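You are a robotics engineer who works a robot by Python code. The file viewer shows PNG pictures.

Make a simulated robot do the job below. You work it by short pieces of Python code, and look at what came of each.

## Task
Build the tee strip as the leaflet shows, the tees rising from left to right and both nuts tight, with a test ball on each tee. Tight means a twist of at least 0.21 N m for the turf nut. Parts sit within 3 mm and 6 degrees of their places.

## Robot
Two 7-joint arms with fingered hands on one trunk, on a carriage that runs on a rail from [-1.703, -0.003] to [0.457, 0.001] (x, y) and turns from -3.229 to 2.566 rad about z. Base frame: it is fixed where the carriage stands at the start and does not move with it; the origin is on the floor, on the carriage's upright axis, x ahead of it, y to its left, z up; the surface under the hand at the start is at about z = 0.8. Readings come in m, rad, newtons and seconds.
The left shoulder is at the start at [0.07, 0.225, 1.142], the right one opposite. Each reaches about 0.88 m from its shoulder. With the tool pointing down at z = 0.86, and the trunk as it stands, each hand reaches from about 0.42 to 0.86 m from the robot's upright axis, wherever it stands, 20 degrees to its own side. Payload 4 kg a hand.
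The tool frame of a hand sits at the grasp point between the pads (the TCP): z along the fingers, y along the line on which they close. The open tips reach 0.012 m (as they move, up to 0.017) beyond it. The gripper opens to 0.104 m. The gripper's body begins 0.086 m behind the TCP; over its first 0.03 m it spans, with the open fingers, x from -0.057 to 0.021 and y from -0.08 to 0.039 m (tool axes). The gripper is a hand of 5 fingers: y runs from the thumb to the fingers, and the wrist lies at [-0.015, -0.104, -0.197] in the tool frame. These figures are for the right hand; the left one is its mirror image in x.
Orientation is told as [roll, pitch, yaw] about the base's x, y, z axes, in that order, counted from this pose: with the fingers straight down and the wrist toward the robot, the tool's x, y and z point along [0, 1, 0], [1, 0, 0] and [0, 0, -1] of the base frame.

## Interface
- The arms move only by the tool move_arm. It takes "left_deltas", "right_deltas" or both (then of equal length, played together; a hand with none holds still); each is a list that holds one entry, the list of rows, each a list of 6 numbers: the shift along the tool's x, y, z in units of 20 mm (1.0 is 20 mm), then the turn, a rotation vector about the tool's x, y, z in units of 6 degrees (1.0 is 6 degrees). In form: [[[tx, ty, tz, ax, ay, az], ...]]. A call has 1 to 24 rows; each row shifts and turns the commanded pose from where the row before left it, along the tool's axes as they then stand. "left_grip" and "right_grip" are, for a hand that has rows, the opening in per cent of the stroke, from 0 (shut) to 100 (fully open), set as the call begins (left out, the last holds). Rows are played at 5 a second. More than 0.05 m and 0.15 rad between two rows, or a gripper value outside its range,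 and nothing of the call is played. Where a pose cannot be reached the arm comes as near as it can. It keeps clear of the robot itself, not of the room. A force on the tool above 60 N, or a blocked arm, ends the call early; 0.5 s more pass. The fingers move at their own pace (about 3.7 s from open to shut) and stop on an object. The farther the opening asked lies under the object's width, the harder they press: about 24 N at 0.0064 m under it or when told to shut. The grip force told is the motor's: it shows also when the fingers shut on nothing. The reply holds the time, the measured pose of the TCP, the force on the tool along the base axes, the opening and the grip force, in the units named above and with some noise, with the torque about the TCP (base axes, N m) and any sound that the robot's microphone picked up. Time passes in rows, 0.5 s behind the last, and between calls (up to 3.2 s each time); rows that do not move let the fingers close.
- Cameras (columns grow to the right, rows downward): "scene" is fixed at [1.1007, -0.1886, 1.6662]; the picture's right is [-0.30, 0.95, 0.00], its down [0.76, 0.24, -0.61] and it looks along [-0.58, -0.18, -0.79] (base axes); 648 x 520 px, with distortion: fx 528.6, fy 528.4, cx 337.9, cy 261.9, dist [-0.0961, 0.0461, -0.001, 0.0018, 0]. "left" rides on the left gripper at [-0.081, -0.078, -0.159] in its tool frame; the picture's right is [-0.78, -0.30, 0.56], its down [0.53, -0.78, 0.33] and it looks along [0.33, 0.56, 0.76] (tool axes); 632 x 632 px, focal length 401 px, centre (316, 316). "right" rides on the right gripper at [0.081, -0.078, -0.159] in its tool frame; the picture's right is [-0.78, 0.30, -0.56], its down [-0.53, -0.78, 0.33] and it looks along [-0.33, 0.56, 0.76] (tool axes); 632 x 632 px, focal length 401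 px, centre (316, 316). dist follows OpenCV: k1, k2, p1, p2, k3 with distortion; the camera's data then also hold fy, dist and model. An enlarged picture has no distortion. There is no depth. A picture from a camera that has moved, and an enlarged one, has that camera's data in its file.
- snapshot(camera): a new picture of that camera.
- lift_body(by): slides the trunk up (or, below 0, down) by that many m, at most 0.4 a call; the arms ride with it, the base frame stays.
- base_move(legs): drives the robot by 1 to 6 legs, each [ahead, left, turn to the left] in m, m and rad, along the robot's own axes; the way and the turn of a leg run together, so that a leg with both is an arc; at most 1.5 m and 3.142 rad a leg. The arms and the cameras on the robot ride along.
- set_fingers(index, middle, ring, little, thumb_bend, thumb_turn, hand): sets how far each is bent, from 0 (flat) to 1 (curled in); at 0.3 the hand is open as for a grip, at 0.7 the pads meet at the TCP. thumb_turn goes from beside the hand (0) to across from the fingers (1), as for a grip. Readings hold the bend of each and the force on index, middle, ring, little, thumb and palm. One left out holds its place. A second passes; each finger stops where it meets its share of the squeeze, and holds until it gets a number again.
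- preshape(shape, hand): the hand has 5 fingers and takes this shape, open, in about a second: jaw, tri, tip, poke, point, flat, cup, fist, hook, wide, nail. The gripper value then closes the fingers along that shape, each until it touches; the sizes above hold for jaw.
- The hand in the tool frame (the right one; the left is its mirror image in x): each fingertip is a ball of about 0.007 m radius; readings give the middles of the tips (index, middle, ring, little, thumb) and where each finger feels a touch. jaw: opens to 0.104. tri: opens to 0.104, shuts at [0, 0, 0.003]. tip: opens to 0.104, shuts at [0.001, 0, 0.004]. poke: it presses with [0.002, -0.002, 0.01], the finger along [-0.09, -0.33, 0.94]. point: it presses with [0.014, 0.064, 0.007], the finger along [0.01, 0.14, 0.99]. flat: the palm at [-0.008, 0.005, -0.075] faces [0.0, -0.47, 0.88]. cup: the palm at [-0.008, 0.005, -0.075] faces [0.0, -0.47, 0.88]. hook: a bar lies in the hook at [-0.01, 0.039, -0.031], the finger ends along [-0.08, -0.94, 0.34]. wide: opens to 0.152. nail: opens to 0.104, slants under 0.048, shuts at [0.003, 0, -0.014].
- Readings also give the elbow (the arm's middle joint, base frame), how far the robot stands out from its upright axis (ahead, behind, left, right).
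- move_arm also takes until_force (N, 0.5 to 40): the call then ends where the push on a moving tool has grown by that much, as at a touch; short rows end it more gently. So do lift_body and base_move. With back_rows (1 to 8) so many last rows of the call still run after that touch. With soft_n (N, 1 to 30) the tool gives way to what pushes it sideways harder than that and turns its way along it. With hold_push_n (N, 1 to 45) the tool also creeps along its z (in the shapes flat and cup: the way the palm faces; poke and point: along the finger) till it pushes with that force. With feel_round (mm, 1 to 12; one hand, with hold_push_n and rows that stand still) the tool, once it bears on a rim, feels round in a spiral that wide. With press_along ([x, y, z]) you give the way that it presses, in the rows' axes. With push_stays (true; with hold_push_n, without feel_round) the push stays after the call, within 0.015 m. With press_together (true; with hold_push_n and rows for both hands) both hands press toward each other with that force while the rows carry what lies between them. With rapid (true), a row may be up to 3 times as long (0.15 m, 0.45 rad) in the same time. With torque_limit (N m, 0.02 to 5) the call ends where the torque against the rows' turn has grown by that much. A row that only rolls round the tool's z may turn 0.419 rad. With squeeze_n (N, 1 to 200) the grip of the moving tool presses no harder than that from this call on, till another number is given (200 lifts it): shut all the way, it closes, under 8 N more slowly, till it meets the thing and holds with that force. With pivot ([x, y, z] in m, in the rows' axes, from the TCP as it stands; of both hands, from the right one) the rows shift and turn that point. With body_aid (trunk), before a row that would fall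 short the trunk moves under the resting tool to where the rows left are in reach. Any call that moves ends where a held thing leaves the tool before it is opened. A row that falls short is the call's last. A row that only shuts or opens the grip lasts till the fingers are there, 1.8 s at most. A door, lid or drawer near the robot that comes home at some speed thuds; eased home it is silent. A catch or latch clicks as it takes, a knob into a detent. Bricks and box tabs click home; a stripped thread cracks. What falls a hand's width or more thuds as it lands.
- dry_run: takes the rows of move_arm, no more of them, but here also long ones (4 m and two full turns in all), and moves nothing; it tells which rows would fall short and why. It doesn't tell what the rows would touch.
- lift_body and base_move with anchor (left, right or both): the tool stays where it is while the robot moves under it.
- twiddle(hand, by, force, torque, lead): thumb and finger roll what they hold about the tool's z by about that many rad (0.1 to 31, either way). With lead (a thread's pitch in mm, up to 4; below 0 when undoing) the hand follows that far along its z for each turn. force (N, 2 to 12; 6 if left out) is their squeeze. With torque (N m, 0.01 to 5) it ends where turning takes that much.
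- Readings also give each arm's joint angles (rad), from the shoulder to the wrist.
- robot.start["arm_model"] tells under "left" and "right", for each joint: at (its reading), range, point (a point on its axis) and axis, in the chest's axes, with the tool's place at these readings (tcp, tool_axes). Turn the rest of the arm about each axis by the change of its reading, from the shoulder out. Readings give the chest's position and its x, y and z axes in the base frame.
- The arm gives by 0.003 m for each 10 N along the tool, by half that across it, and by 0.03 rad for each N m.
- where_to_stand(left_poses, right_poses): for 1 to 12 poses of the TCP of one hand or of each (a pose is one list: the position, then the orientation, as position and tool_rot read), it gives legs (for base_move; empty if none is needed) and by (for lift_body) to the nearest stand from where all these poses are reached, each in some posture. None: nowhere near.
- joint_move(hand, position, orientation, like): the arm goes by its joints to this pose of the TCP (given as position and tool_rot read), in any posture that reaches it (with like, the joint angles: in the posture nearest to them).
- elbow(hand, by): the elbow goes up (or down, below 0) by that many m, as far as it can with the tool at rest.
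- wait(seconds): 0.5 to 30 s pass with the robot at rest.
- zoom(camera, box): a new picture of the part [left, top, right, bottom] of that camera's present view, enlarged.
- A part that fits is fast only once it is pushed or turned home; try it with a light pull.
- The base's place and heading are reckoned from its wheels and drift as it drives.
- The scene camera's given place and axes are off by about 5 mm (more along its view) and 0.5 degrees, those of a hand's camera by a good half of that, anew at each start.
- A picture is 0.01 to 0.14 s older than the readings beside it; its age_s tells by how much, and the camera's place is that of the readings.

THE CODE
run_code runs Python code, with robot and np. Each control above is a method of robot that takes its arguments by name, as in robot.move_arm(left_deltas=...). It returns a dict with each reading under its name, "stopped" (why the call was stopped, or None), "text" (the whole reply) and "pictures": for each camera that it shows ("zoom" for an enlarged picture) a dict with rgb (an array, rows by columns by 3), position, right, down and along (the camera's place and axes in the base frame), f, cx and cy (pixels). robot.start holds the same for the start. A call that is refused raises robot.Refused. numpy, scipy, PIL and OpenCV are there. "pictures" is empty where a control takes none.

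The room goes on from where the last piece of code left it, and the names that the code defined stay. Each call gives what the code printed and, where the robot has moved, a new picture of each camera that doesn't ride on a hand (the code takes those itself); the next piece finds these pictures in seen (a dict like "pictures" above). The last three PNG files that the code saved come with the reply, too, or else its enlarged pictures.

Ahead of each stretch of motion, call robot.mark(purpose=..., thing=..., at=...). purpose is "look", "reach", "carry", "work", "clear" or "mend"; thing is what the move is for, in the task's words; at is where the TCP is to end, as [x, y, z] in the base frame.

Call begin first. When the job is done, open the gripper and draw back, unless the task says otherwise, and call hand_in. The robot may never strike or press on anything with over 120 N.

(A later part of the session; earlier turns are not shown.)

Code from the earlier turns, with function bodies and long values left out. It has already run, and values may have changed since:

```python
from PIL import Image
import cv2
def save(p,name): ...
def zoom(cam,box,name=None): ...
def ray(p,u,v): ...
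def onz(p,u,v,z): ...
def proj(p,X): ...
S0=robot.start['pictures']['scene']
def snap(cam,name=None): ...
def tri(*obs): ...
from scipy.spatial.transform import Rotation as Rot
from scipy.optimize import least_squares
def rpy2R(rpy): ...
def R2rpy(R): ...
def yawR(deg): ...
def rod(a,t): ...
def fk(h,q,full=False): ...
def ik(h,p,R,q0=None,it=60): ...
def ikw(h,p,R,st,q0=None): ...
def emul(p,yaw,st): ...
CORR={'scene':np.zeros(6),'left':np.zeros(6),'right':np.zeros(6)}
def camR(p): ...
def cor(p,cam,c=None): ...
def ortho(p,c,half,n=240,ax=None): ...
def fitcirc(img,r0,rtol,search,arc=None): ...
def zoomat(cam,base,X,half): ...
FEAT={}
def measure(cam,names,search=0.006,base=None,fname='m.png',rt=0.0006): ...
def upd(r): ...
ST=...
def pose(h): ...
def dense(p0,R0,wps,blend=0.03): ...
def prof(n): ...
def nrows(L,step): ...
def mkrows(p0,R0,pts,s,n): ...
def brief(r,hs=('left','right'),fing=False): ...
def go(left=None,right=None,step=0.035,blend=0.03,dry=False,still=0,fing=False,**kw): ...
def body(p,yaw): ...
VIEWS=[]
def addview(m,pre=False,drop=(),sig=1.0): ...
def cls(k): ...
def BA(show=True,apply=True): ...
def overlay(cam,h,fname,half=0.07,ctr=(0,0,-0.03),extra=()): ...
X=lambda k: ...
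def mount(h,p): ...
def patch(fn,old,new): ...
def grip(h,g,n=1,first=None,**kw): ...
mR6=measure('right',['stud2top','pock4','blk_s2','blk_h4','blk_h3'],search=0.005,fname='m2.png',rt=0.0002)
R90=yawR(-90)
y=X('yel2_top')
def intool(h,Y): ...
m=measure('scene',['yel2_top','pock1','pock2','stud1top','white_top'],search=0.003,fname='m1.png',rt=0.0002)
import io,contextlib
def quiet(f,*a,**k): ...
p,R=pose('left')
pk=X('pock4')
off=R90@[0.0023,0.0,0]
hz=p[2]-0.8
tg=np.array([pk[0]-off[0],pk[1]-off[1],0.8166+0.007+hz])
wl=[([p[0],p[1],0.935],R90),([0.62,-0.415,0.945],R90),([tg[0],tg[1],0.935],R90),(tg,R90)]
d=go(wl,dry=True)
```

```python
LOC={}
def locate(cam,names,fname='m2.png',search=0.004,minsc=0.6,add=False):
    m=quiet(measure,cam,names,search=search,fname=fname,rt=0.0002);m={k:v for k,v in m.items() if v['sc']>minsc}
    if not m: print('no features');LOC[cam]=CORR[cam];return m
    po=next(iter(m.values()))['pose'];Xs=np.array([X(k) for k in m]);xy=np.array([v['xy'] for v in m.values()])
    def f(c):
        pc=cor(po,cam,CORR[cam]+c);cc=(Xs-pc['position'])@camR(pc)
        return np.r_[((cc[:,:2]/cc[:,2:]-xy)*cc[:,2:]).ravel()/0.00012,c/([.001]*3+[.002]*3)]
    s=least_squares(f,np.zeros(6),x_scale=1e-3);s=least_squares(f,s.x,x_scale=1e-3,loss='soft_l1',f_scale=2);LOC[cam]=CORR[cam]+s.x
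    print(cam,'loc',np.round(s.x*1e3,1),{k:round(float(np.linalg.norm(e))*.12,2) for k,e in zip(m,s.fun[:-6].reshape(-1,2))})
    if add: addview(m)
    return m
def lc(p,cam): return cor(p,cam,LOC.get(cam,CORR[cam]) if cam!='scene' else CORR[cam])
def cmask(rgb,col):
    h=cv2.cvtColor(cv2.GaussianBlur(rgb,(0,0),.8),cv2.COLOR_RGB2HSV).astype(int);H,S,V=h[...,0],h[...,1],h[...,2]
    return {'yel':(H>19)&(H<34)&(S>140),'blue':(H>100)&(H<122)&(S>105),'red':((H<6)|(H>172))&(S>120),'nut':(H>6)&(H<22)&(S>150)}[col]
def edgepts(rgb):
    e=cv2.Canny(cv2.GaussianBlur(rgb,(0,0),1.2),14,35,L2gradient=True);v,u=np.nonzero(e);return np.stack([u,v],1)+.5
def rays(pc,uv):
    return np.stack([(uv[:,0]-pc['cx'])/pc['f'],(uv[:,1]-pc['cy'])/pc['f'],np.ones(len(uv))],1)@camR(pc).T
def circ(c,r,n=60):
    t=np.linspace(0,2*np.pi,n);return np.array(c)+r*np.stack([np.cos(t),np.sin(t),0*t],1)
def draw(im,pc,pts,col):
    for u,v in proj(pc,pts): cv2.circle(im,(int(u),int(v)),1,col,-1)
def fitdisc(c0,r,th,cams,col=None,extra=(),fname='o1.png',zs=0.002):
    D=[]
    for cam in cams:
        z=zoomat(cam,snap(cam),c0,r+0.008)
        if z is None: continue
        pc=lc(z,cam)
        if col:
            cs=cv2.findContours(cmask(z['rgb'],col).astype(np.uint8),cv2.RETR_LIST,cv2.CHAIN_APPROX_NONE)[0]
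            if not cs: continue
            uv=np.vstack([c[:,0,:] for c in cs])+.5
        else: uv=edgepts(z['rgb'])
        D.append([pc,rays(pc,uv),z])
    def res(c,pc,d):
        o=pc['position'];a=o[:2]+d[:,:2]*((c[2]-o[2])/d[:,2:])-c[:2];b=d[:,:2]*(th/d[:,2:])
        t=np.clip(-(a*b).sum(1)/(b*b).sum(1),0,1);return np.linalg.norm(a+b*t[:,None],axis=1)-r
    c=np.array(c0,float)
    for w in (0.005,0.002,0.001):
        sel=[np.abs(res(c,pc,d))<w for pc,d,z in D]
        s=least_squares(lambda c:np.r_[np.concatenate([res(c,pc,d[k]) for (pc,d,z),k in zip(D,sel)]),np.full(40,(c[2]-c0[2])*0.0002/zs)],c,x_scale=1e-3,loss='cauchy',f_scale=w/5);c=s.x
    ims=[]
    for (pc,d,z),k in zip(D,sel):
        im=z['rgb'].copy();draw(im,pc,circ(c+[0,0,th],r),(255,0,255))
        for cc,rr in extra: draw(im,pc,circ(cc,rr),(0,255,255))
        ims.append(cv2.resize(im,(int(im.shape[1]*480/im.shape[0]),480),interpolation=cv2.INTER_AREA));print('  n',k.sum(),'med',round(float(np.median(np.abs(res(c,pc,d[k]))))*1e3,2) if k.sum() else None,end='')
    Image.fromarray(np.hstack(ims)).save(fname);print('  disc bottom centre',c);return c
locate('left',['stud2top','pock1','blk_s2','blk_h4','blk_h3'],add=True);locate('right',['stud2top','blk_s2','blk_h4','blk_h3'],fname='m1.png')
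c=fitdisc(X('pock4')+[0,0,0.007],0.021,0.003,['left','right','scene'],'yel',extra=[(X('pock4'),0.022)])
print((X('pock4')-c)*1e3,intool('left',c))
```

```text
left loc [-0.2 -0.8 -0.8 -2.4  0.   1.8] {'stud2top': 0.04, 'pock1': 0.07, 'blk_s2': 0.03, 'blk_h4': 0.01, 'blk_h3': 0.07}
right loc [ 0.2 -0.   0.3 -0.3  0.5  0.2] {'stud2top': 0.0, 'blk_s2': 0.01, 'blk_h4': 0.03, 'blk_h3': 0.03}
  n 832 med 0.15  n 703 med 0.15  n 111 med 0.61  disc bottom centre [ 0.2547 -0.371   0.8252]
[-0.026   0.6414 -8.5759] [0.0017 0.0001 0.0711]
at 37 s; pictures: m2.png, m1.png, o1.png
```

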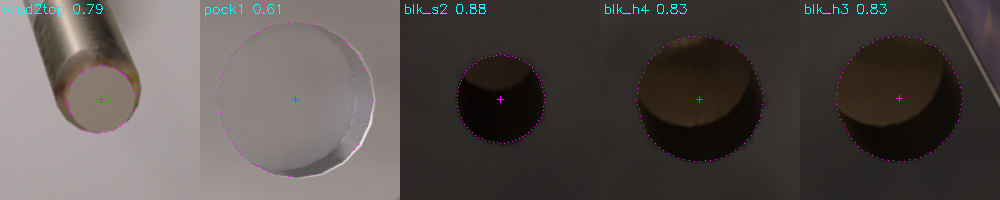

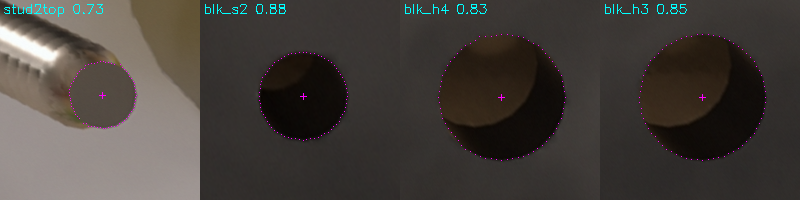

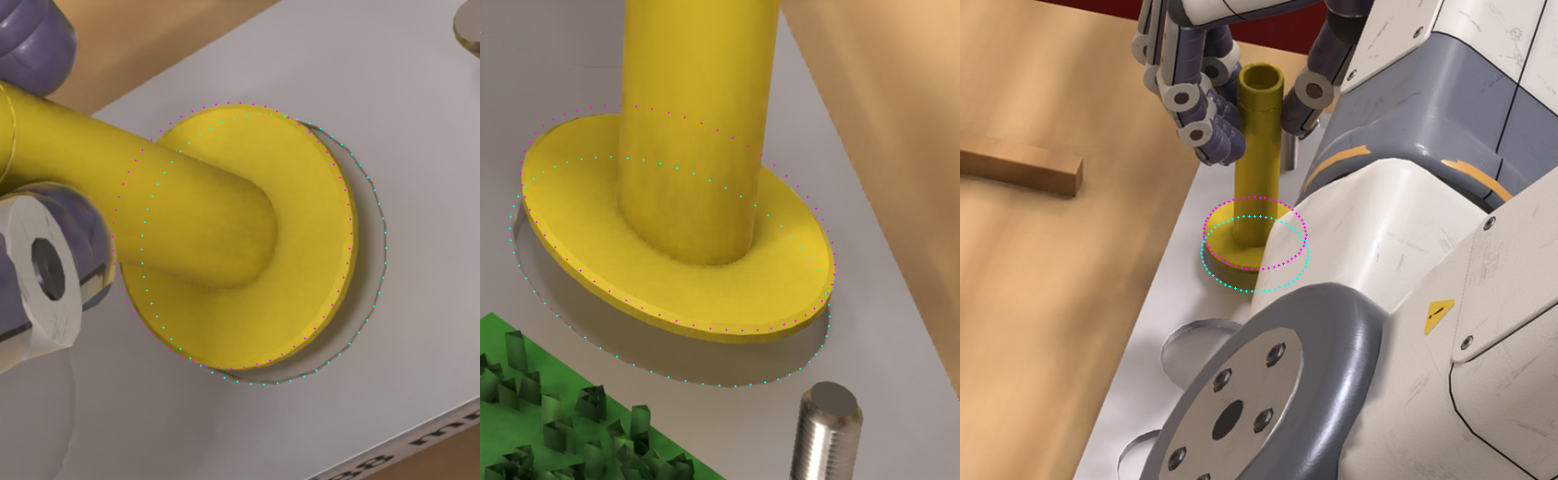

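```python
c=fitdisc(X('pock4')+[0,0,0.009],0.021,0.0013,['left','right'],'yel',extra=[(X('pock4'),0.022)])
e=X('pock4')-c;print(e*1e3,intool('left',c))
p,R=pose('left')
r=go([(p+[e[0],e[1],-0.004],R),(p+[e[0],e[1],e[2]-0.0045],R)],step=0.0025,blend=0.002,until_force=2,fing=True)
locate('left',['stud2top','blk_s2','blk_h4','blk_h3']);locate('right',['stud2top','blk_s2','blk_h4','blk_h3'])
c=fitdisc(X('pock4')+[0,0,-0.002],0.021,0.0013,['left','right','scene'],'yel',extra=[(X('pock4'),0.022)],fname='m2.png')
```

```text
n 833 med 0.08  n 832 med 0.1  disc bottom centre [ 0.2547 -0.371   0.8251]
[-0.0111  0.6303 -8.5683] [0.0016 0.0001 0.0712]
t 39.0 stopped stopped in row 7 (left hand): the force on the tool changed by as much as was asked; the commanded pose now lies on the row's line, as far along as the tool got
left [0.2517, -0.3721, 0.8891] [ -0.17   0.17 -90.13] F [0.7, 0.5, 0.7] T [0.03, 0.01, 0.0] w 0.0094 g 5.8 q [0.632, 0.119, -1.534, 1.826, -0.005, -1.686, 1.51] el [0.5874, -0.2637, 1.0563]
    {'left_shape': 'jaw', 'left_bend': [0.67, 0.67, 0.7, 0.7, 0.65, 1.0], 'left_finger forces': [3.2, 3.0, 0.0, 0.0, 5.9, 0.1], 'left_fingertips': [[-0.0057, 0.0106, 0.0039], [0.0109, 0.0113, 0.0045], [0.0272, 0.0059, 0.0009], [0.044, 0.0072, -0.0124], [0.0001, -0.015, 0.0034]], 'left_touch': [[-0.0021, 0.0069, 0.0042], [0.0085, 0.0074, 0.0046], None, None, [0.0003, -0.009, 0.0026]]}
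    {"left joints allow a turn about the tool's z of": [1.571, -0.524], 'stopped in row 7 (left hand)': "the force on the tool changed by as much as was asked; the commanded pose now lies on the row's line, as far along as the tool got"}
left loc [-1.4 -1.3 -0.6  1.1 -1.3 -1.3] {'stud2top': 0.02, 'blk_s2': 0.05, 'blk_h4': 0.02, 'blk_h3': 0.04}
right loc [ 0.3  0.2  0.3 -0.3  0.4  0.1] {'stud2top': 0.01, 'blk_s2': 0.01, 'blk_h4': 0.02, 'blk_h3': 0.01}
  n 857 med 0.18  n 705 med 0.13  n 108 med 0.15  disc bottom centre [ 0.2539 -0.372   0.8182]
at 39 s; pictures: scene, o1.png, m2.png
```

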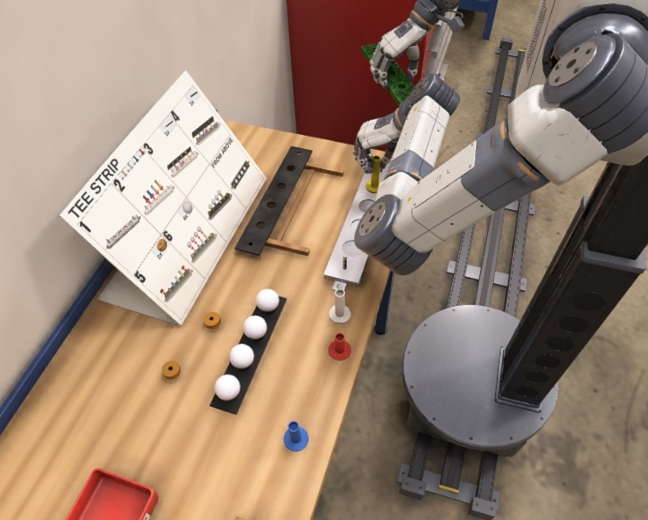

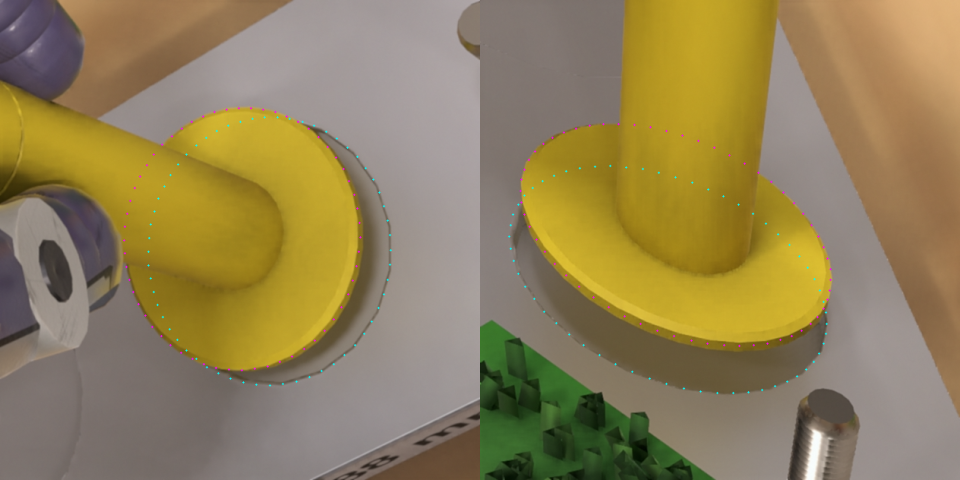

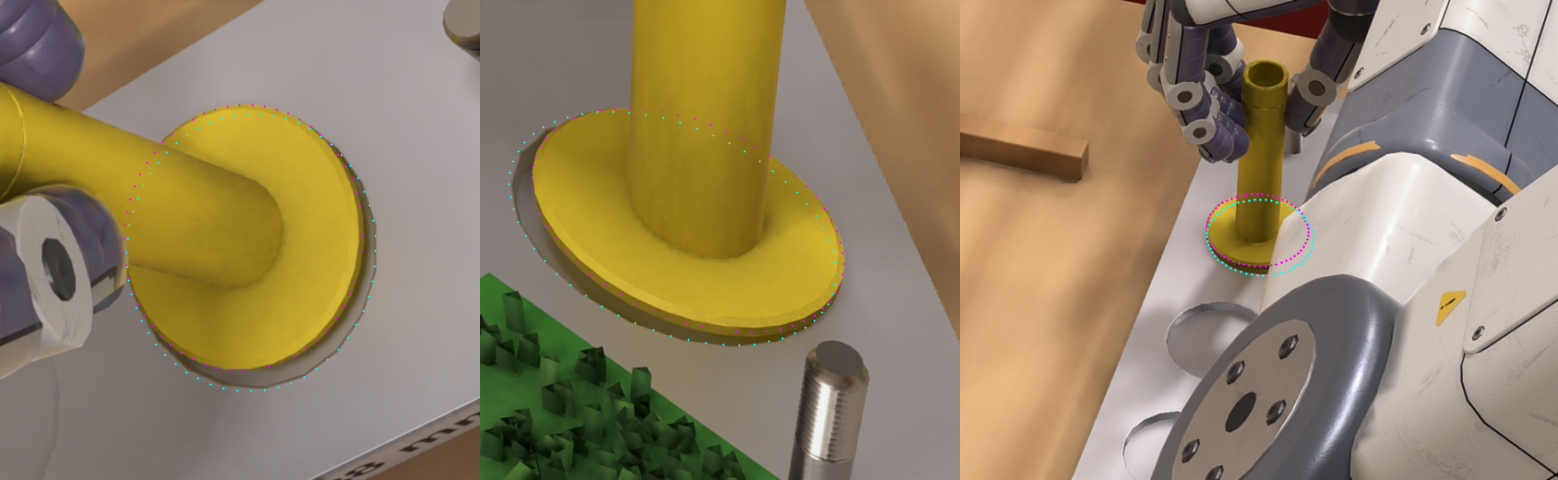

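```python
e=X('pock4')-c;p,R=pose('left')
r=go([(p+[e[0],e[1],0.0003],R),(p+[e[0],e[1],-0.0065],R)],step=0.002,blend=0.0005,until_force=2,fing=True)
locate('left',['stud2top','blk_s2','blk_h4','blk_h3']);locate('right',['stud2top','blk_s2','blk_h4','blk_h3'])
c=fitdisc(X('pock4')+[0,0,-0.002],0.021,0.0013,['left','right','scene'],'yel',extra=[(X('pock4'),0.022)],fname='m2.png')
```

```text
t 40.4 stopped stopped in row 4 (left hand): the force on the tool changed by as much as was asked; the commanded pose now lies on the row's line, as far along as the tool got
left [0.2538, -0.3698, 0.8885] [ -0.29   0.06 -90.13] F [-0.8, -0.4, 1.1] T [-0.03, 0.03, -0.01] w 0.009 g 6.2 q [0.628, 0.122, -1.536, 1.831, -0.01, -1.688, 1.51] el [0.5893, -0.2621, 1.0571]
    {'left_shape': 'jaw', 'left_bend': [0.67, 0.67, 0.7, 0.7, 0.65, 1.0], 'left_finger forces': [3.4, 3.1, 0.0, 0.0, 6.6, 0.0], 'left_fingertips': [[-0.0057, 0.0106, 0.0039], [0.0109, 0.0113, 0.0045], [0.0272, 0.0059, 0.0009], [0.044, 0.0072, -0.0124], [0.0, -0.0147, 0.004]], 'left_touch': [[-0.0024, 0.0071, 0.0033], [0.0079, 0.0067, 0.0046], None, None, [-0.0002, -0.0089, 0.0022]]}
    {"left joints allow a turn about the tool's z of": [1.571, -0.524], 'stopped in row 4 (left hand)': "the force on the tool changed by as much as was asked; the commanded pose now lies on the row's line, as far along as the tool got"}
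left loc [ 1.  -0.6 -0.4 -0.9  0.   0. ] {'stud2top': 0.04, 'blk_s2': 0.06, 'blk_h4': 0.02, 'blk_h3': 0.06}
right loc [ 0.2  0.1  0.3 -0.4  0.4  0.1] {'stud2top': 0.01, 'blk_s2': 0.01, 'blk_h4': 0.03, 'blk_h3': 0.02}
  n 860 med 0.24  n 613 med 0.2  n 137 med 0.29  disc bottom centre [ 0.2544 -0.3722  0.8176]
at 40 s; pictures: scene, m2.png
```

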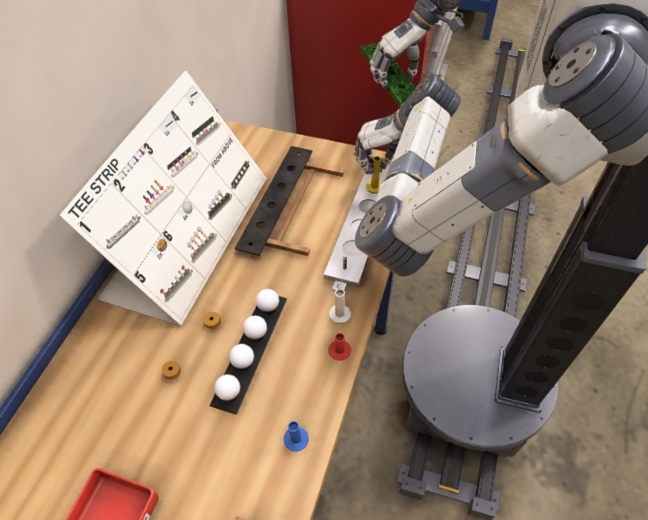

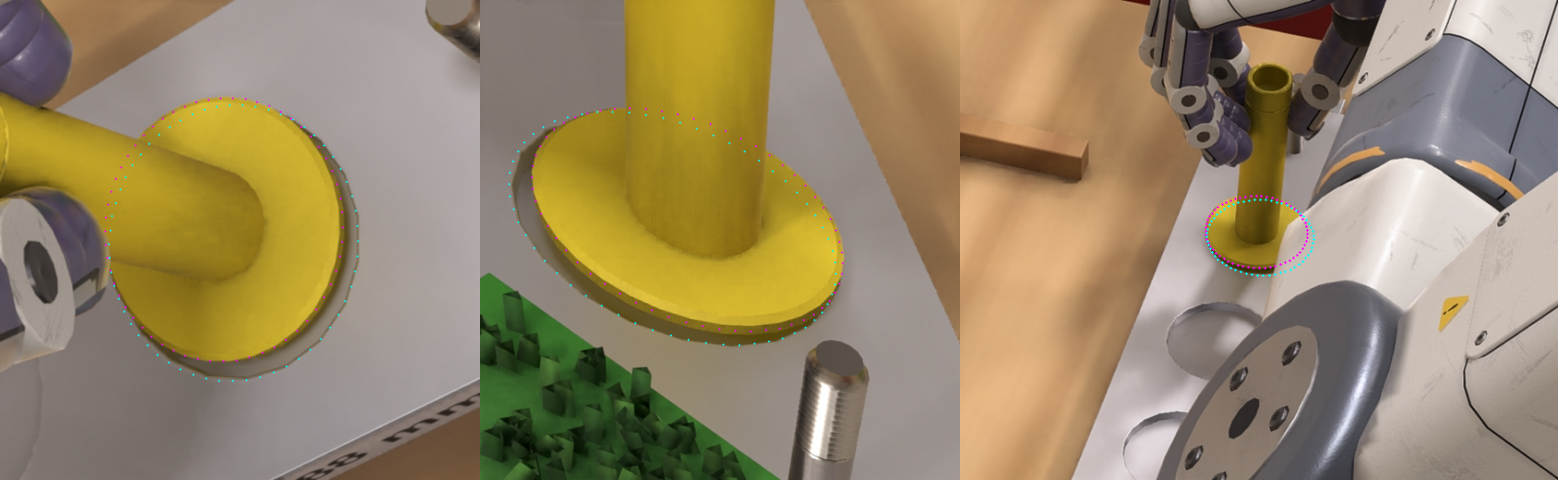

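```python
robot.mark(purpose='mend',thing='yellow tee',at=[0.254,-0.369,0.885])
p,R=pose('left')
r=go([(p+[0,0,0.002],R),(p+[0,0.001,0.0022],R)],step=0.002,blend=0.0005)
locate('left',['stud2top','blk_s2','blk_h4','blk_h3']);locate('right',['stud2top','blk_s2','blk_h4','blk_h3'])
c=fitdisc(X('pock4')+[0,0,0.003],0.021,0.0013,['left','right','scene'],'yel',extra=[(X('pock4'),0.022)],fname='m2.png');print((X('pock4')-c)*1e3,intool('left',c))
```

```text
t 41.2 stopped None
left [0.2547, -0.3693, 0.89] [ -0.17   0.06 -90.13] F [0.3, 0.3, -0.1] T [0.02, -0.01, 0.0] w 0.0089 g 5.6 q [0.627, 0.122, -1.534, 1.838, -0.01, -1.695, 1.51] el [0.5893, -0.2621, 1.0571]
    {"left joints allow a turn about the tool's z of": [1.745, -0.524]}
left loc [-0.8 -0.5 -0.  -0.1 -1.3 -0.4] {'stud2top': 0.02, 'blk_s2': 0.02, 'blk_h4': 0.01, 'blk_h3': 0.03}
right loc [ 0.2  0.1  0.4 -0.4  0.4  0.1] {'stud2top': 0.01, 'blk_s2': 0.02, 'blk_h4': 0.03, 'blk_h3': 0.02}
  n 824 med 0.14  n 602 med 0.23  n 145 med 0.19  disc bottom centre [ 0.2578 -0.3681  0.819 ]
[-3.0926 -2.2179 -2.4207] [ 0.0033 -0.0011  0.071 ]
at 41 s; pictures: scene, m2.png
```

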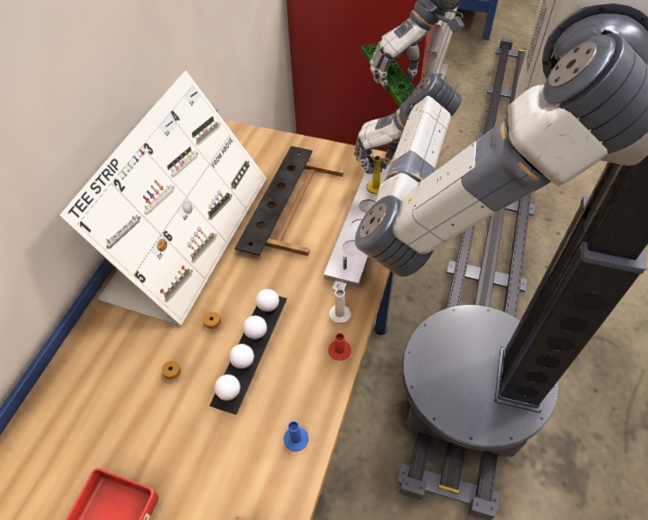

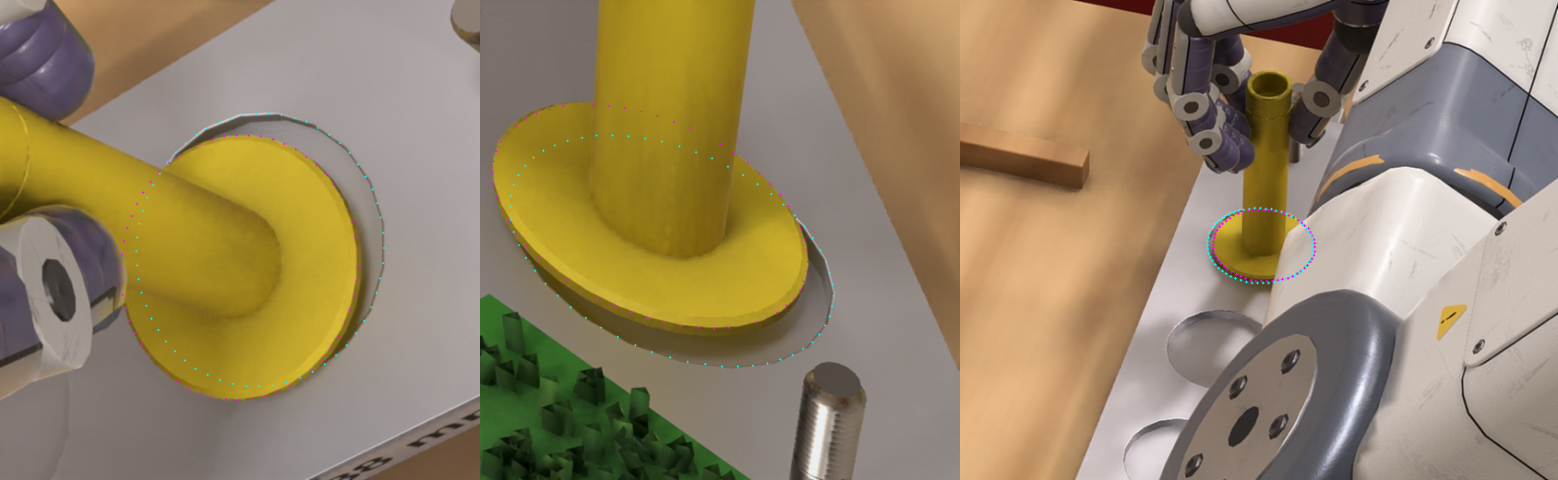

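```python
MT={'left':(np.array([-0.0805,-0.0791,-0.1606]),camR(dict(right=[-0.7759,-0.297,0.5565],down=[0.5346,-0.7779,0.3302],along=[0.3349,0.5538,0.7623]))),
    'right':(np.array([0.0803,-0.0776,-0.1578]),camR(dict(right=[-0.7766,0.2955,-0.5562],down=[-0.5336,-0.778,0.3317],along=[-0.3348,0.5544,0.7619])))}
def truepose(h):
    p=snap(h);pc=lc(p,h);c=CORR[h];M=camR(pc)@Rot.from_rotvec(c[3:]).as_matrix().T;pos=pc['position']-M@c[:3]
    R=M@MT[h][1].T;return pos-R@MT[h][0],R
def rep(h,c=None):
    p,R=truepose(h);print('true',p,np.round(np.degrees(R2rpy(R)),2),'' if c is None else R.T@(c-p))
rep('left',c)
e=X('pock4')-c;p,R=pose('left')
r=go([(p+[0.85*e[0],0.9*e[1],-0.0005],R)],step=0.002)
def teecheck(k,col,dz,ln=['stud2top','blk_s2','blk_h4','blk_h3'],cams=['left','right','scene']):
    locate('left',ln,fname='m1.png')
    if 'right' in cams: locate('right',['stud2top','blk_s2','blk_h4','blk_h3'])
    c=fitdisc(X(k)+[0,0,dz],0.021,0.0013,cams,col,extra=[(X(k),0.022)],fname='m2.png');print('err',(X(k)-c)*1e3);rep('left',c);return c
c=teecheck('pock4','yel',0.002)
```

```text
true [ 0.2541 -0.3704  0.8899] [ -0.14  -0.   -90.1 ] [ 0.0039 -0.0022  0.0708]
t 42.0 stopped None
left [0.2509, -0.3712, 0.8897] [ -0.17   0.06 -90.13] F [0.3, 0.2, -0.2] T [0.0, 0.02, -0.01] w 0.0091 g 4.8 q [0.628, 0.113, -1.531, 1.826, -0.009, -1.691, 1.506] el [0.5843, -0.2621, 1.0599]
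    {"left joints allow a turn about the tool's z of": [1.745, -0.524]}
left loc [ 1.4  0.  -0.7 -0.9  0.  -0.6] {'stud2top': 0.04, 'blk_s2': 0.02, 'blk_h4': 0.03, 'blk_h3': 0.03}
right loc [ 0.2  0.2  0.3 -0.4  0.4  0.2] {'stud2top': 0.0, 'blk_s2': 0.01, 'blk_h4': 0.02, 'blk_h3': 0.02}
  n 856 med 0.18  n 715 med 0.12  n 92 med 0.15  disc bottom centre [ 0.2537 -0.371   0.8191]
err [ 1.0445  0.6556 -2.5534]
true [ 0.2509 -0.3727  0.89  ] [ -0.16   0.03 -90.12] [ 0.0029 -0.0016  0.0708]
at 42 s; pictures: scene, m1.png, m2.png
```

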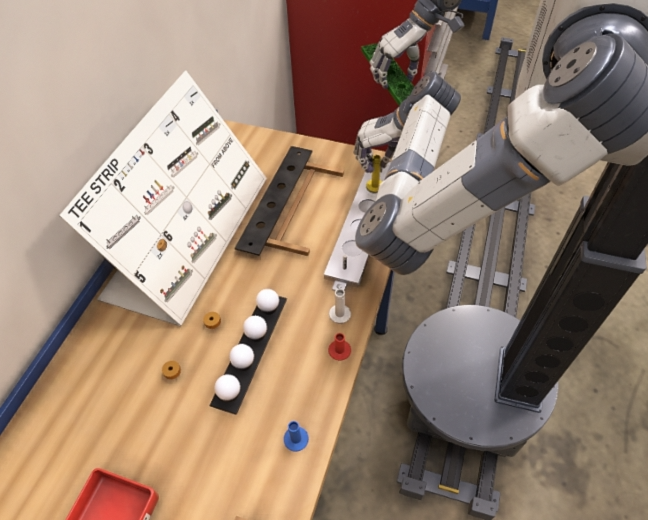

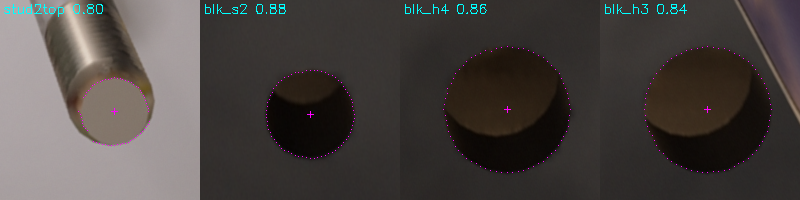

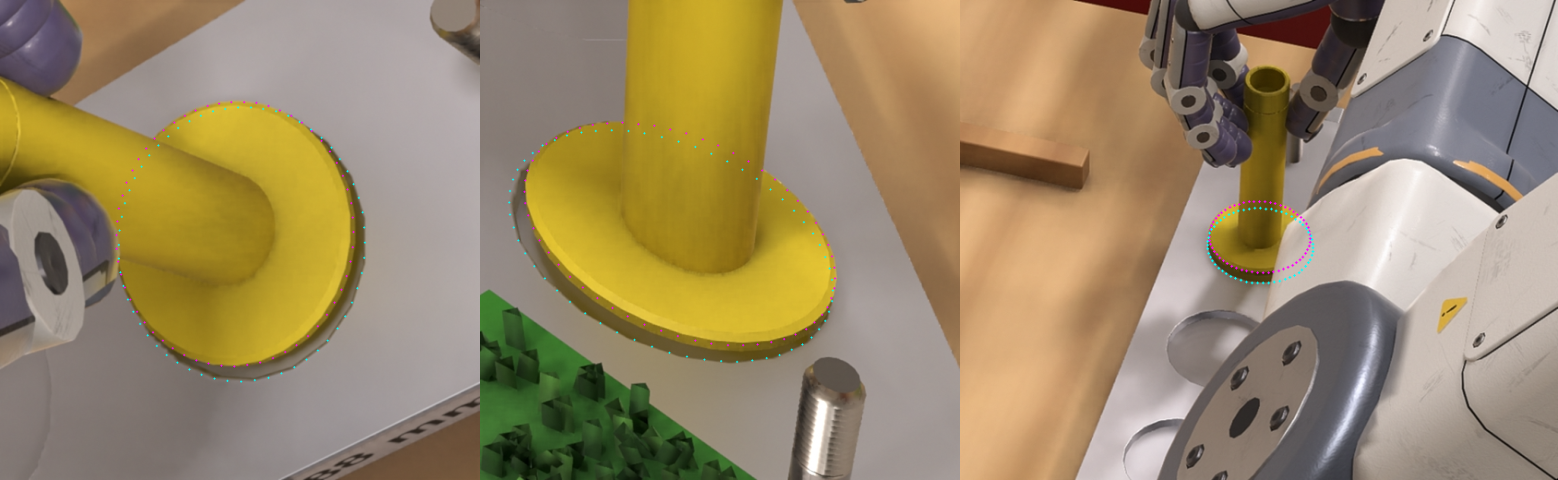

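```python
e=X('pock4')-c;p,R=pose('left')
robot.mark(purpose='carry',thing='yellow tee',at=[0.252,-0.371,0.884])
r=go([(p+[0.8*e[0],0.9*e[1],-0.0005],R),(p+[0.8*e[0],0.9*e[1],-0.0075],R)],step=0.0016,blend=0.0005,until_force=2,fing=True)
c=teecheck('pock4','yel',-0.002)
```

```text
t 44.0 stopped stopped in row 7 (left hand): the force on the tool changed by as much as was asked; the commanded pose now lies on the row's line, as far along as the tool got
left [0.2523, -0.3699, 0.8837] [ -0.17   0.06 -90.13] F [0.0, 0.9, -0.4] T [0.02, 0.03, 0.0] w 0.0091 g 5.3 q [0.621, 0.119, -1.534, 1.817, -0.017, -1.677, 1.51] el [0.5879, -0.2606, 1.057]
    {'left_shape': 'jaw', 'left_bend': [0.67, 0.67, 0.7, 0.7, 0.65, 1.0], 'left_finger forces': [2.6, 2.3, 0.0, 0.1, 4.9, 0.1], 'left_fingertips': [[-0.0051, 0.0119, 0.0043], [0.0108, 0.0121, 0.0041], [0.0272, 0.0059, 0.0009], [0.044, 0.0072, -0.0124], [0.0003, -0.0149, 0.0023]], 'left_touch': [[-0.0032, 0.0072, 0.0038], [0.0075, 0.0074, 0.0042], None, None, [0.0012, -0.0085, 0.0038]]}
    {"left joints allow a turn about the tool's z of": [1.571, -0.524], 'stopped in row 7 (left hand)': "the force on the tool changed by as much as was asked; the commanded pose now lies on the row's line, as far along as the tool got"}
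left loc [ 0.4  0.5 -0.9 -1.1 -0.4 -0.9] {'stud2top': 0.02, 'blk_s2': 0.03, 'blk_h4': 0.02, 'blk_h3': 0.03}
right loc [ 0.2  0.2  0.3 -0.4  0.3  0.2] {'stud2top': 0.01, 'blk_s2': 0.01, 'blk_h4': 0.02, 'blk_h3': 0.01}
  n 796 med 0.14  n 848 med 0.13  n 149 med 0.56  disc bottom centre [ 0.2545 -0.3702  0.8157]
err [ 0.1762 -0.1626  0.8566]
true [ 0.2521 -0.3722  0.8841] [ -0.15  -0.   -90.11] [ 0.0026 -0.002   0.0684]
at 44 s; pictures: scene, m1.png, m2.png
```

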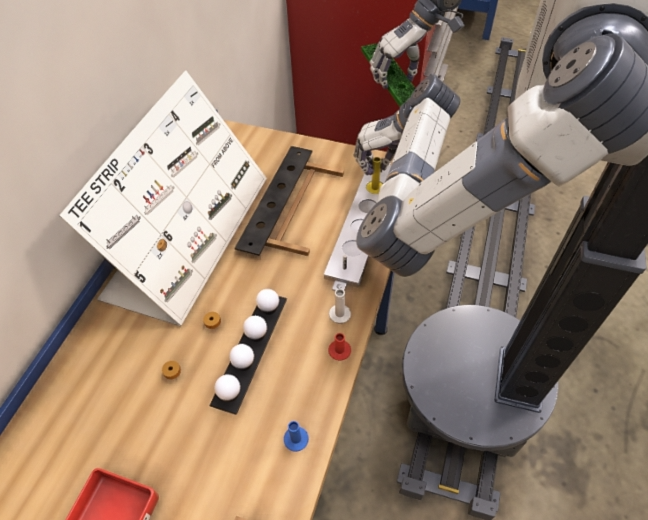

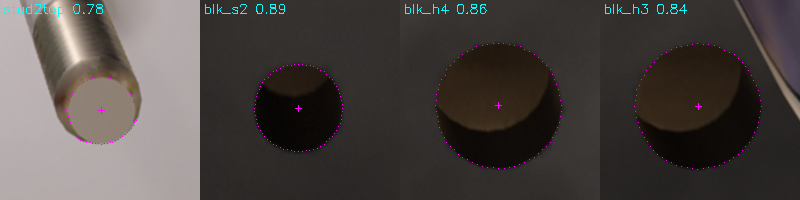

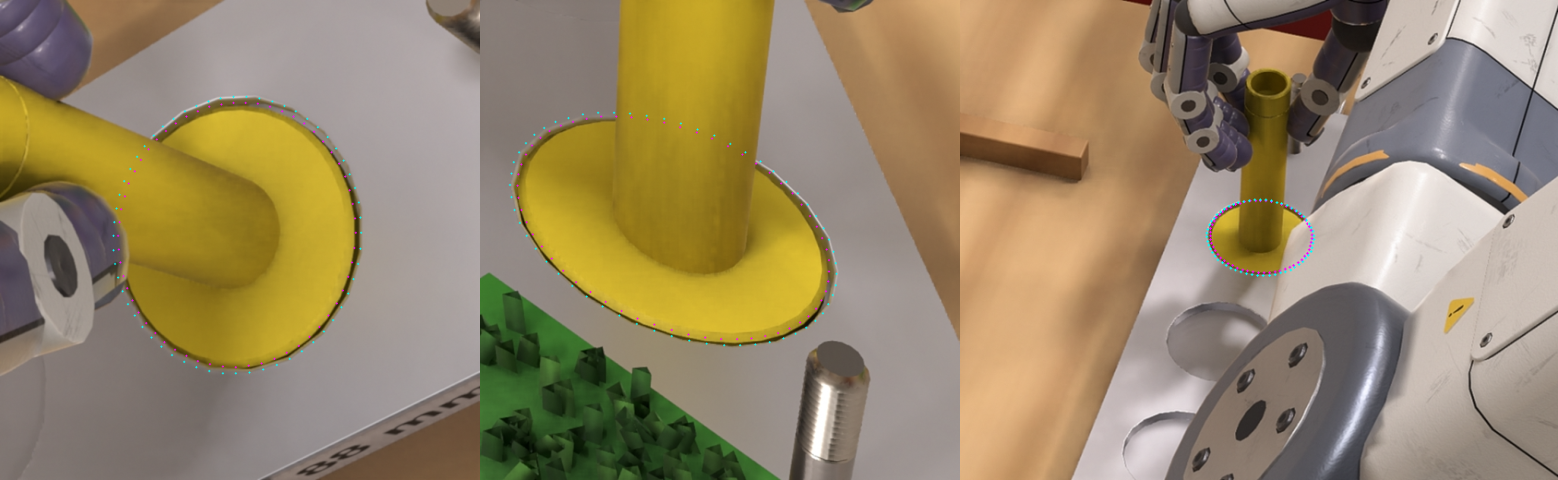

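```python
def gorows(h,wps,step=0.035,blend=0.03,pre=0,**kw):
    d=dense(*pose(h),wps,blend);rows=[[0.]*6]*pre+mkrows(*pose(h),*d,min(24-pre,nrows(d[1][-1],step)))
    dr=robot.dry_run(**{h+'_deltas':[rows]})
    if 'every row is in reach' not in dr['text']: print(dr['text']);raise RuntimeError('short')
    r=upd(robot.move_arm(**{h+'_deltas':[rows]},**kw));brief(r,[h],True);return r
p,R=pose('left')
robot.mark(purpose='clear',thing='yellow tee',at=[float(p[0]),float(p[1]),0.93])
r=grip('left',42,1)
y=X('white_top');tg=y-R90@[0.0025,0.0,0];tg[2]=0.847
robot.mark(purpose='reach',thing='white tee',at=[float(v) for v in tg])
r=gorows('left',[([p[0],p[1],0.945],R90),([tg[0]-0.03,tg[1]-0.01,0.925],R90),([tg[0],tg[1],0.905],R90),(tg,R90)],blend=0.025)
L9=snap('left','l.png')
q=X('pock4');q[2]=0.901;FEAT['Y_top']=[q,0.00695,'c']
m=measure('scene',['Y_top'],search=0.004,fname='m1.png',rt=0.0002)
m=measure('left',['white_top'],search=0.005,fname='m2.png',rt=0.0002);print(intool('left',m['white_top']['Y']))
```

```text
t 45.3 stopped None
left [0.2515, -0.372, 0.8848] [ -0.17   0.06 -90.13] F [-0.7, 0.1, -0.5] T [-0.02, 0.04, -0.01] w 0.0424 g 0.1 q [0.621, 0.119, -1.534, 1.815, -0.016, -1.676, 1.508] el [0.5881, -0.2645, 1.0558]
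    {'left_shape': 'jaw', 'left_bend': [0.53, 0.53, 0.53, 0.53, 0.53, 1.0], 'left_finger forces': [0.0, 0.0, 0.0, 0.1, 0.0, 0.1], 'left_fingertips': [[-0.0064, 0.029, 0.0035], [0.0109, 0.0288, 0.0039], [0.0266, 0.0305, 0.0014], [0.0427, 0.0315, -0.0122], [-0.0001, -0.0304, 0.003]]}
    {'left_mean force': [0.08, 0.22, 0.22], 'right_mean force': [-0.05, -0.25, -1.23], "left joints allow a turn about the tool's z of": [1.571, -0.524]}
t 49.0 stopped None
left [0.5913, -0.3471, 0.8481] [  0.34   0.17 -89.5 ] F [0.8, 0.6, 0.4] T [-0.02, 0.01, -0.01] w 0.0425 g 0.0 q [0.442, 1.141, -1.435, 2.173, -0.089, -1.016, 1.539] el [0.8641, -0.1236, 1.1901]
    {'left_shape': 'jaw', 'left_bend': [0.53, 0.53, 0.53, 0.53, 0.53, 1.0], 'left_finger forces': [0.0, 0.0, 0.0, 0.0, 0.0, 0.1], 'left_fingertips': [[-0.0064, 0.029, 0.0035], [0.0109, 0.0288, 0.0039], [0.0266, 0.0305, 0.0014], [0.0427, 0.0315, -0.0122], [-0.0001, -0.0304, 0.003]]}
    {"left joints allow a turn about the tool's z of": [1.047, -1.745]}
Y_top      [ 0.2568 -0.3701  0.901 ] d [2.1 0.3 0. ] r 6.81 sc 0.86
white_top  [ 0.5925 -0.3495  0.8749] d [-0.5  0.3  0. ] r 6.91 sc 0.89
[ 0.0013  0.0023 -0.0268]
at 49 s; pictures: scene, l.png, m1.png, m2.png
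```

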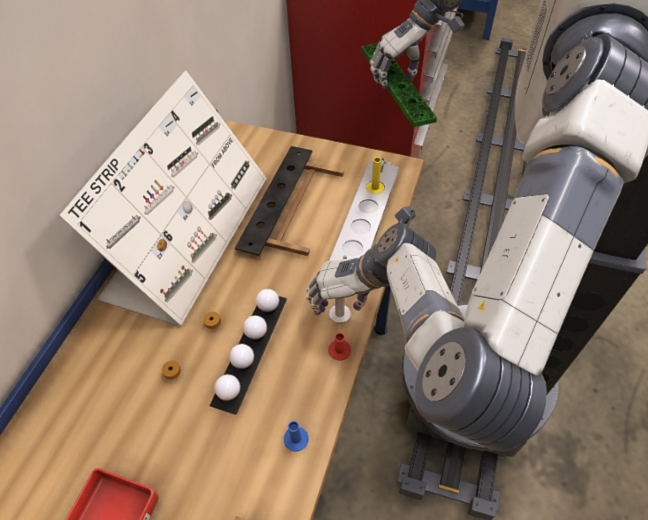

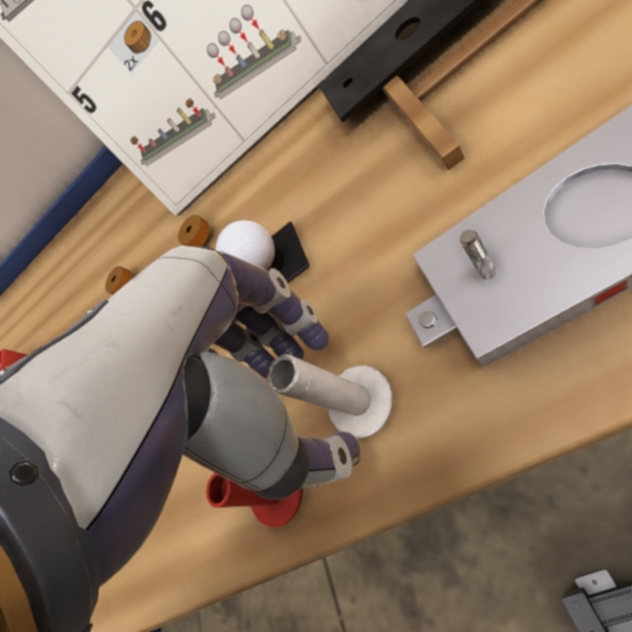

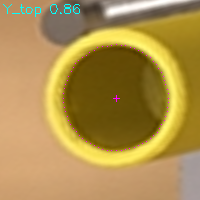

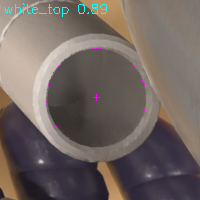

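```python
def sync(h):
    p,R=truepose(h);ST[h+'_position']=list(p);ST[h+'_tool_rot']=list(R2rpy(R));print('true',p,np.round(np.degrees(R2rpy(R)),2));return p,R
locate('left',['white_top','stud1top','blk_s1','blk_h1','nut1'],fname='m1.png',add=True);p,R=sync('left');print(intool('left',X('white_top')))
TOFF=np.array([0.003,-0.001,0]);e=X('white_top')-R@TOFF-p;e[2]=0
r=grip('left',0,2,first=e,squeeze_n=12)
p=p+e;hz=p[2]-0.8
def setp(h,p,R): ST[h+'_position']=list(p);ST[h+'_tool_rot']=list(R2rpy(R))
if 0.004<r['left_width']<0.016:
    setp('left',p,R);pk=X('pock3');tg=pk-R90@TOFF;tg[2]=0.8166+0.004+hz
    robot.mark(purpose='carry',thing='white tee',at=[float(tg[0]),float(tg[1]),float(0.8126+hz)])
    r=gorows('left',[([p[0],p[1],0.925],R90),([tg[0],tg[1],0.925],R90),(tg,R90)],step=0.03)
    L10=snap('left','l.png')
    locate('left',['stud2top','blk_s2','blk_h4','blk_h3'],fname='m1.png');locate('right',['stud2top','blk_s2','blk_h4','blk_h3'])
    c=fitdisc(pk+[0,0,0.0055],0.021,0.0013,['left','right','scene'],None,extra=[(pk,0.022)],fname='m2.png');print('err',(pk-c)*1e3);rep('left',c)
```

```text
left loc [-0.5 -0.3 -0.8 -0.9  1.1  0.1] {'white_top': 0.03, 'stud1top': 0.03, 'blk_s1': 0.01, 'blk_h1': 0.03, 'nut1': 0.04}
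true [ 0.5912 -0.3478  0.847 ] [  0.22   0.03 -89.55]
[ 0.0018  0.002  -0.0279]
t 49.9 stopped None
left [0.5891, -0.3501, 0.8472] [  0.34   0.17 -89.38] F [0.2, -0.4, -0.1] T [-0.02, 0.0, -0.03] w 0.021 g 0.1 q [0.471, 1.134, -1.461, 2.164, -0.082, -1.018, 1.546] el [0.8634, -0.1296, 1.1909]
    {'left_shape': 'jaw', 'left_bend': [0.62, 0.61, 0.63, 0.59, 0.63, 1.0], 'left_finger forces': [0.0, 0.0, 0.1, 0.0, 0.1, 0.0], 'left_fingertips': [[-0.0053, 0.0162, 0.0043], [0.0112, 0.0177, 0.0044], [0.0269, 0.0165, 0.0009], [0.0427, 0.0244, -0.0121], [-0.0007, -0.0179, 0.0032]]}
    {"left joints allow a turn about the tool's z of": [1.047, -1.745]}
at 50 s; pictures: scene, m1.png
```

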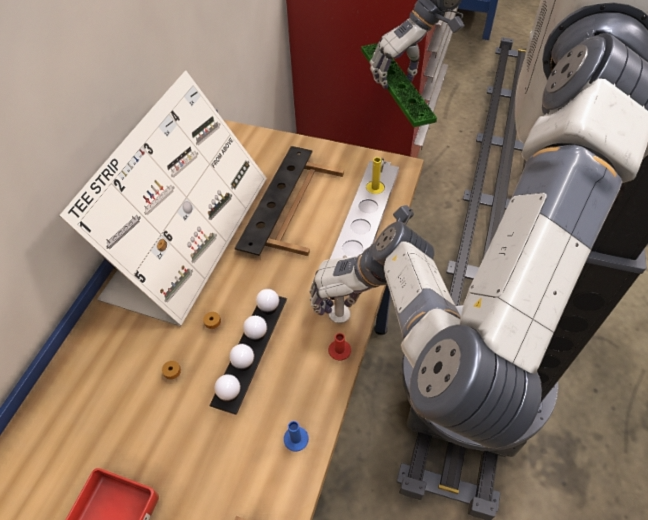

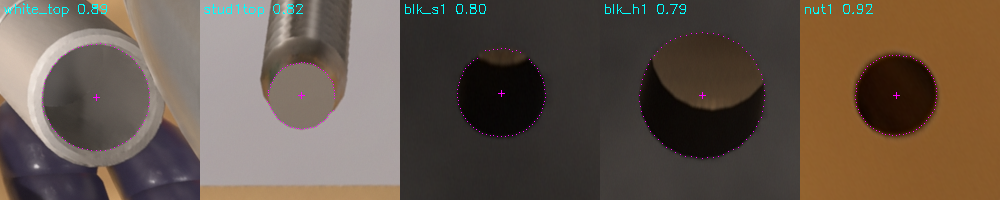

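```python
r=grip('left',0,1,squeeze_n=12)
locate('left',['stud1top','blk_s1','blk_h1','nut1'],fname='m1.png');p,R=sync('left');hz=p[2]-0.8
if 0.004<r['left_width']<0.016:
    pk=X('pock3');tg=pk-R90@TOFF;tg[2]=0.8166+0.004+hz
    robot.mark(purpose='carry',thing='white tee',at=[float(tg[0]),float(tg[1]),float(0.8126+hz)])
    r=gorows('left',[([p[0],p[1],0.925],R),([tg[0],tg[1],0.925],R),(tg,R)],step=0.03)
    L10=snap('left','l.png')
    locate('left',['stud2top','blk_s2','blk_h4','blk_h3'],fname='m1.png');locate('right',['stud2top','blk_s2','blk_h4','blk_h3'])
    c=fitdisc(pk+[0,0,0.0055],0.021,0.0013,['left','right','scene'],None,extra=[(pk,0.022)],fname='m2.png');print('err',(pk-c)*1e3,tg);rep('left',c)
```

```text
t 50.9 stopped None
left [0.5889, -0.3501, 0.8476] [  0.34   0.17 -89.38] F [-0.2, 0.5, 1.0] T [-0.03, -0.02, 0.03] w 0.0091 g 8.7 q [0.471, 1.134, -1.459, 2.166, -0.082, -1.018, 1.546] el [0.8634, -0.1296, 1.1909]
    {'left_shape': 'jaw', 'left_bend': [0.66, 0.65, 0.7, 0.7, 0.66, 1.0], 'left_finger forces': [4.9, 3.0, 0.1, 0.1, 7.2, 0.0], 'left_fingertips': [[-0.0056, 0.0106, 0.0044], [0.0113, 0.0137, 0.0041], [0.0268, 0.0062, -0.0002], [0.0425, 0.0076, -0.0127], [0.0001, -0.0131, 0.0029]], 'left_touch': [[-0.0022, 0.0078, 0.0034], [0.0087, 0.0088, 0.004], None, None, [0.0025, -0.0066, 0.0026]]}
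    {'left_mean force': [-0.05, -0.17, 0.27], 'right_mean force': [0.05, -0.18, -1.24], "left joints allow a turn about the tool's z of": [1.047, -1.745]}
left loc [ 0.2 -0.5 -0.9  1.2  0.5 -0.8] {'stud1top': 0.0, 'blk_s1': 0.02, 'blk_h1': 0.01, 'nut1': 0.01}
true [ 0.5898 -0.3512  0.8476] [  0.24   0.04 -89.53]
t 54.5 stopped None
left [0.3137, -0.3681, 0.8677] [  0.34   0.17 -89.5 ] F [0.1, -0.2, 0.0] T [0.0, 0.02, 0.01] w 0.009 g 12.7 q [0.581, 0.293, -1.524, 1.923, -0.045, -1.62, 1.503] el [0.6447, -0.2382, 1.0577]
    {'left_shape': 'jaw', 'left_bend': [0.67, 0.66, 0.7, 0.7, 0.66, 1.0], 'left_finger forces': [5.8, 4.4, 0.0, 0.1, 10.4, 0.0], 'left_fingertips': [[-0.0068, 0.0116, 0.0042], [0.0105, 0.0134, 0.004], [0.0268, 0.0062, -0.0002], [0.0425, 0.0076, -0.0127], [0.0002, -0.0127, 0.0029]], 'left_touch': [[-0.0035, 0.0082, 0.0038], [0.0078, 0.0095, 0.0042], None, None, [0.0013, -0.0072, 0.0027]]}
    {"left joints allow a turn about the tool's z of": [1.571, -0.873]}
left loc [ 0.  -0.2 -1.7 -0.1 -0.8 -0.7] {'stud2top': 0.03, 'blk_s2': 0.03, 'blk_h4': 0.02, 'blk_h3': 0.03}
right loc [ 0.2  0.1  0.3 -0.3  0.4  0.1] {'stud2top': 0.01, 'blk_s2': 0.01, 'blk_h4': 0.03, 'blk_h3': 0.02}
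  n 1587 med 0.42  n 233 med 0.21  n 303 med 0.45  disc bottom centre [ 0.3167 -0.3691  0.824 ]
err [-0.0319 -1.1775 -7.3831] [ 0.3137 -0.3713  0.8682]
true [ 0.313  -0.3702  0.8672] [  0.31   0.08 -89.57] [ 0.0035 -0.0009  0.0431]
at 55 s; pictures: scene, l.png, m1.png, m2.png
```

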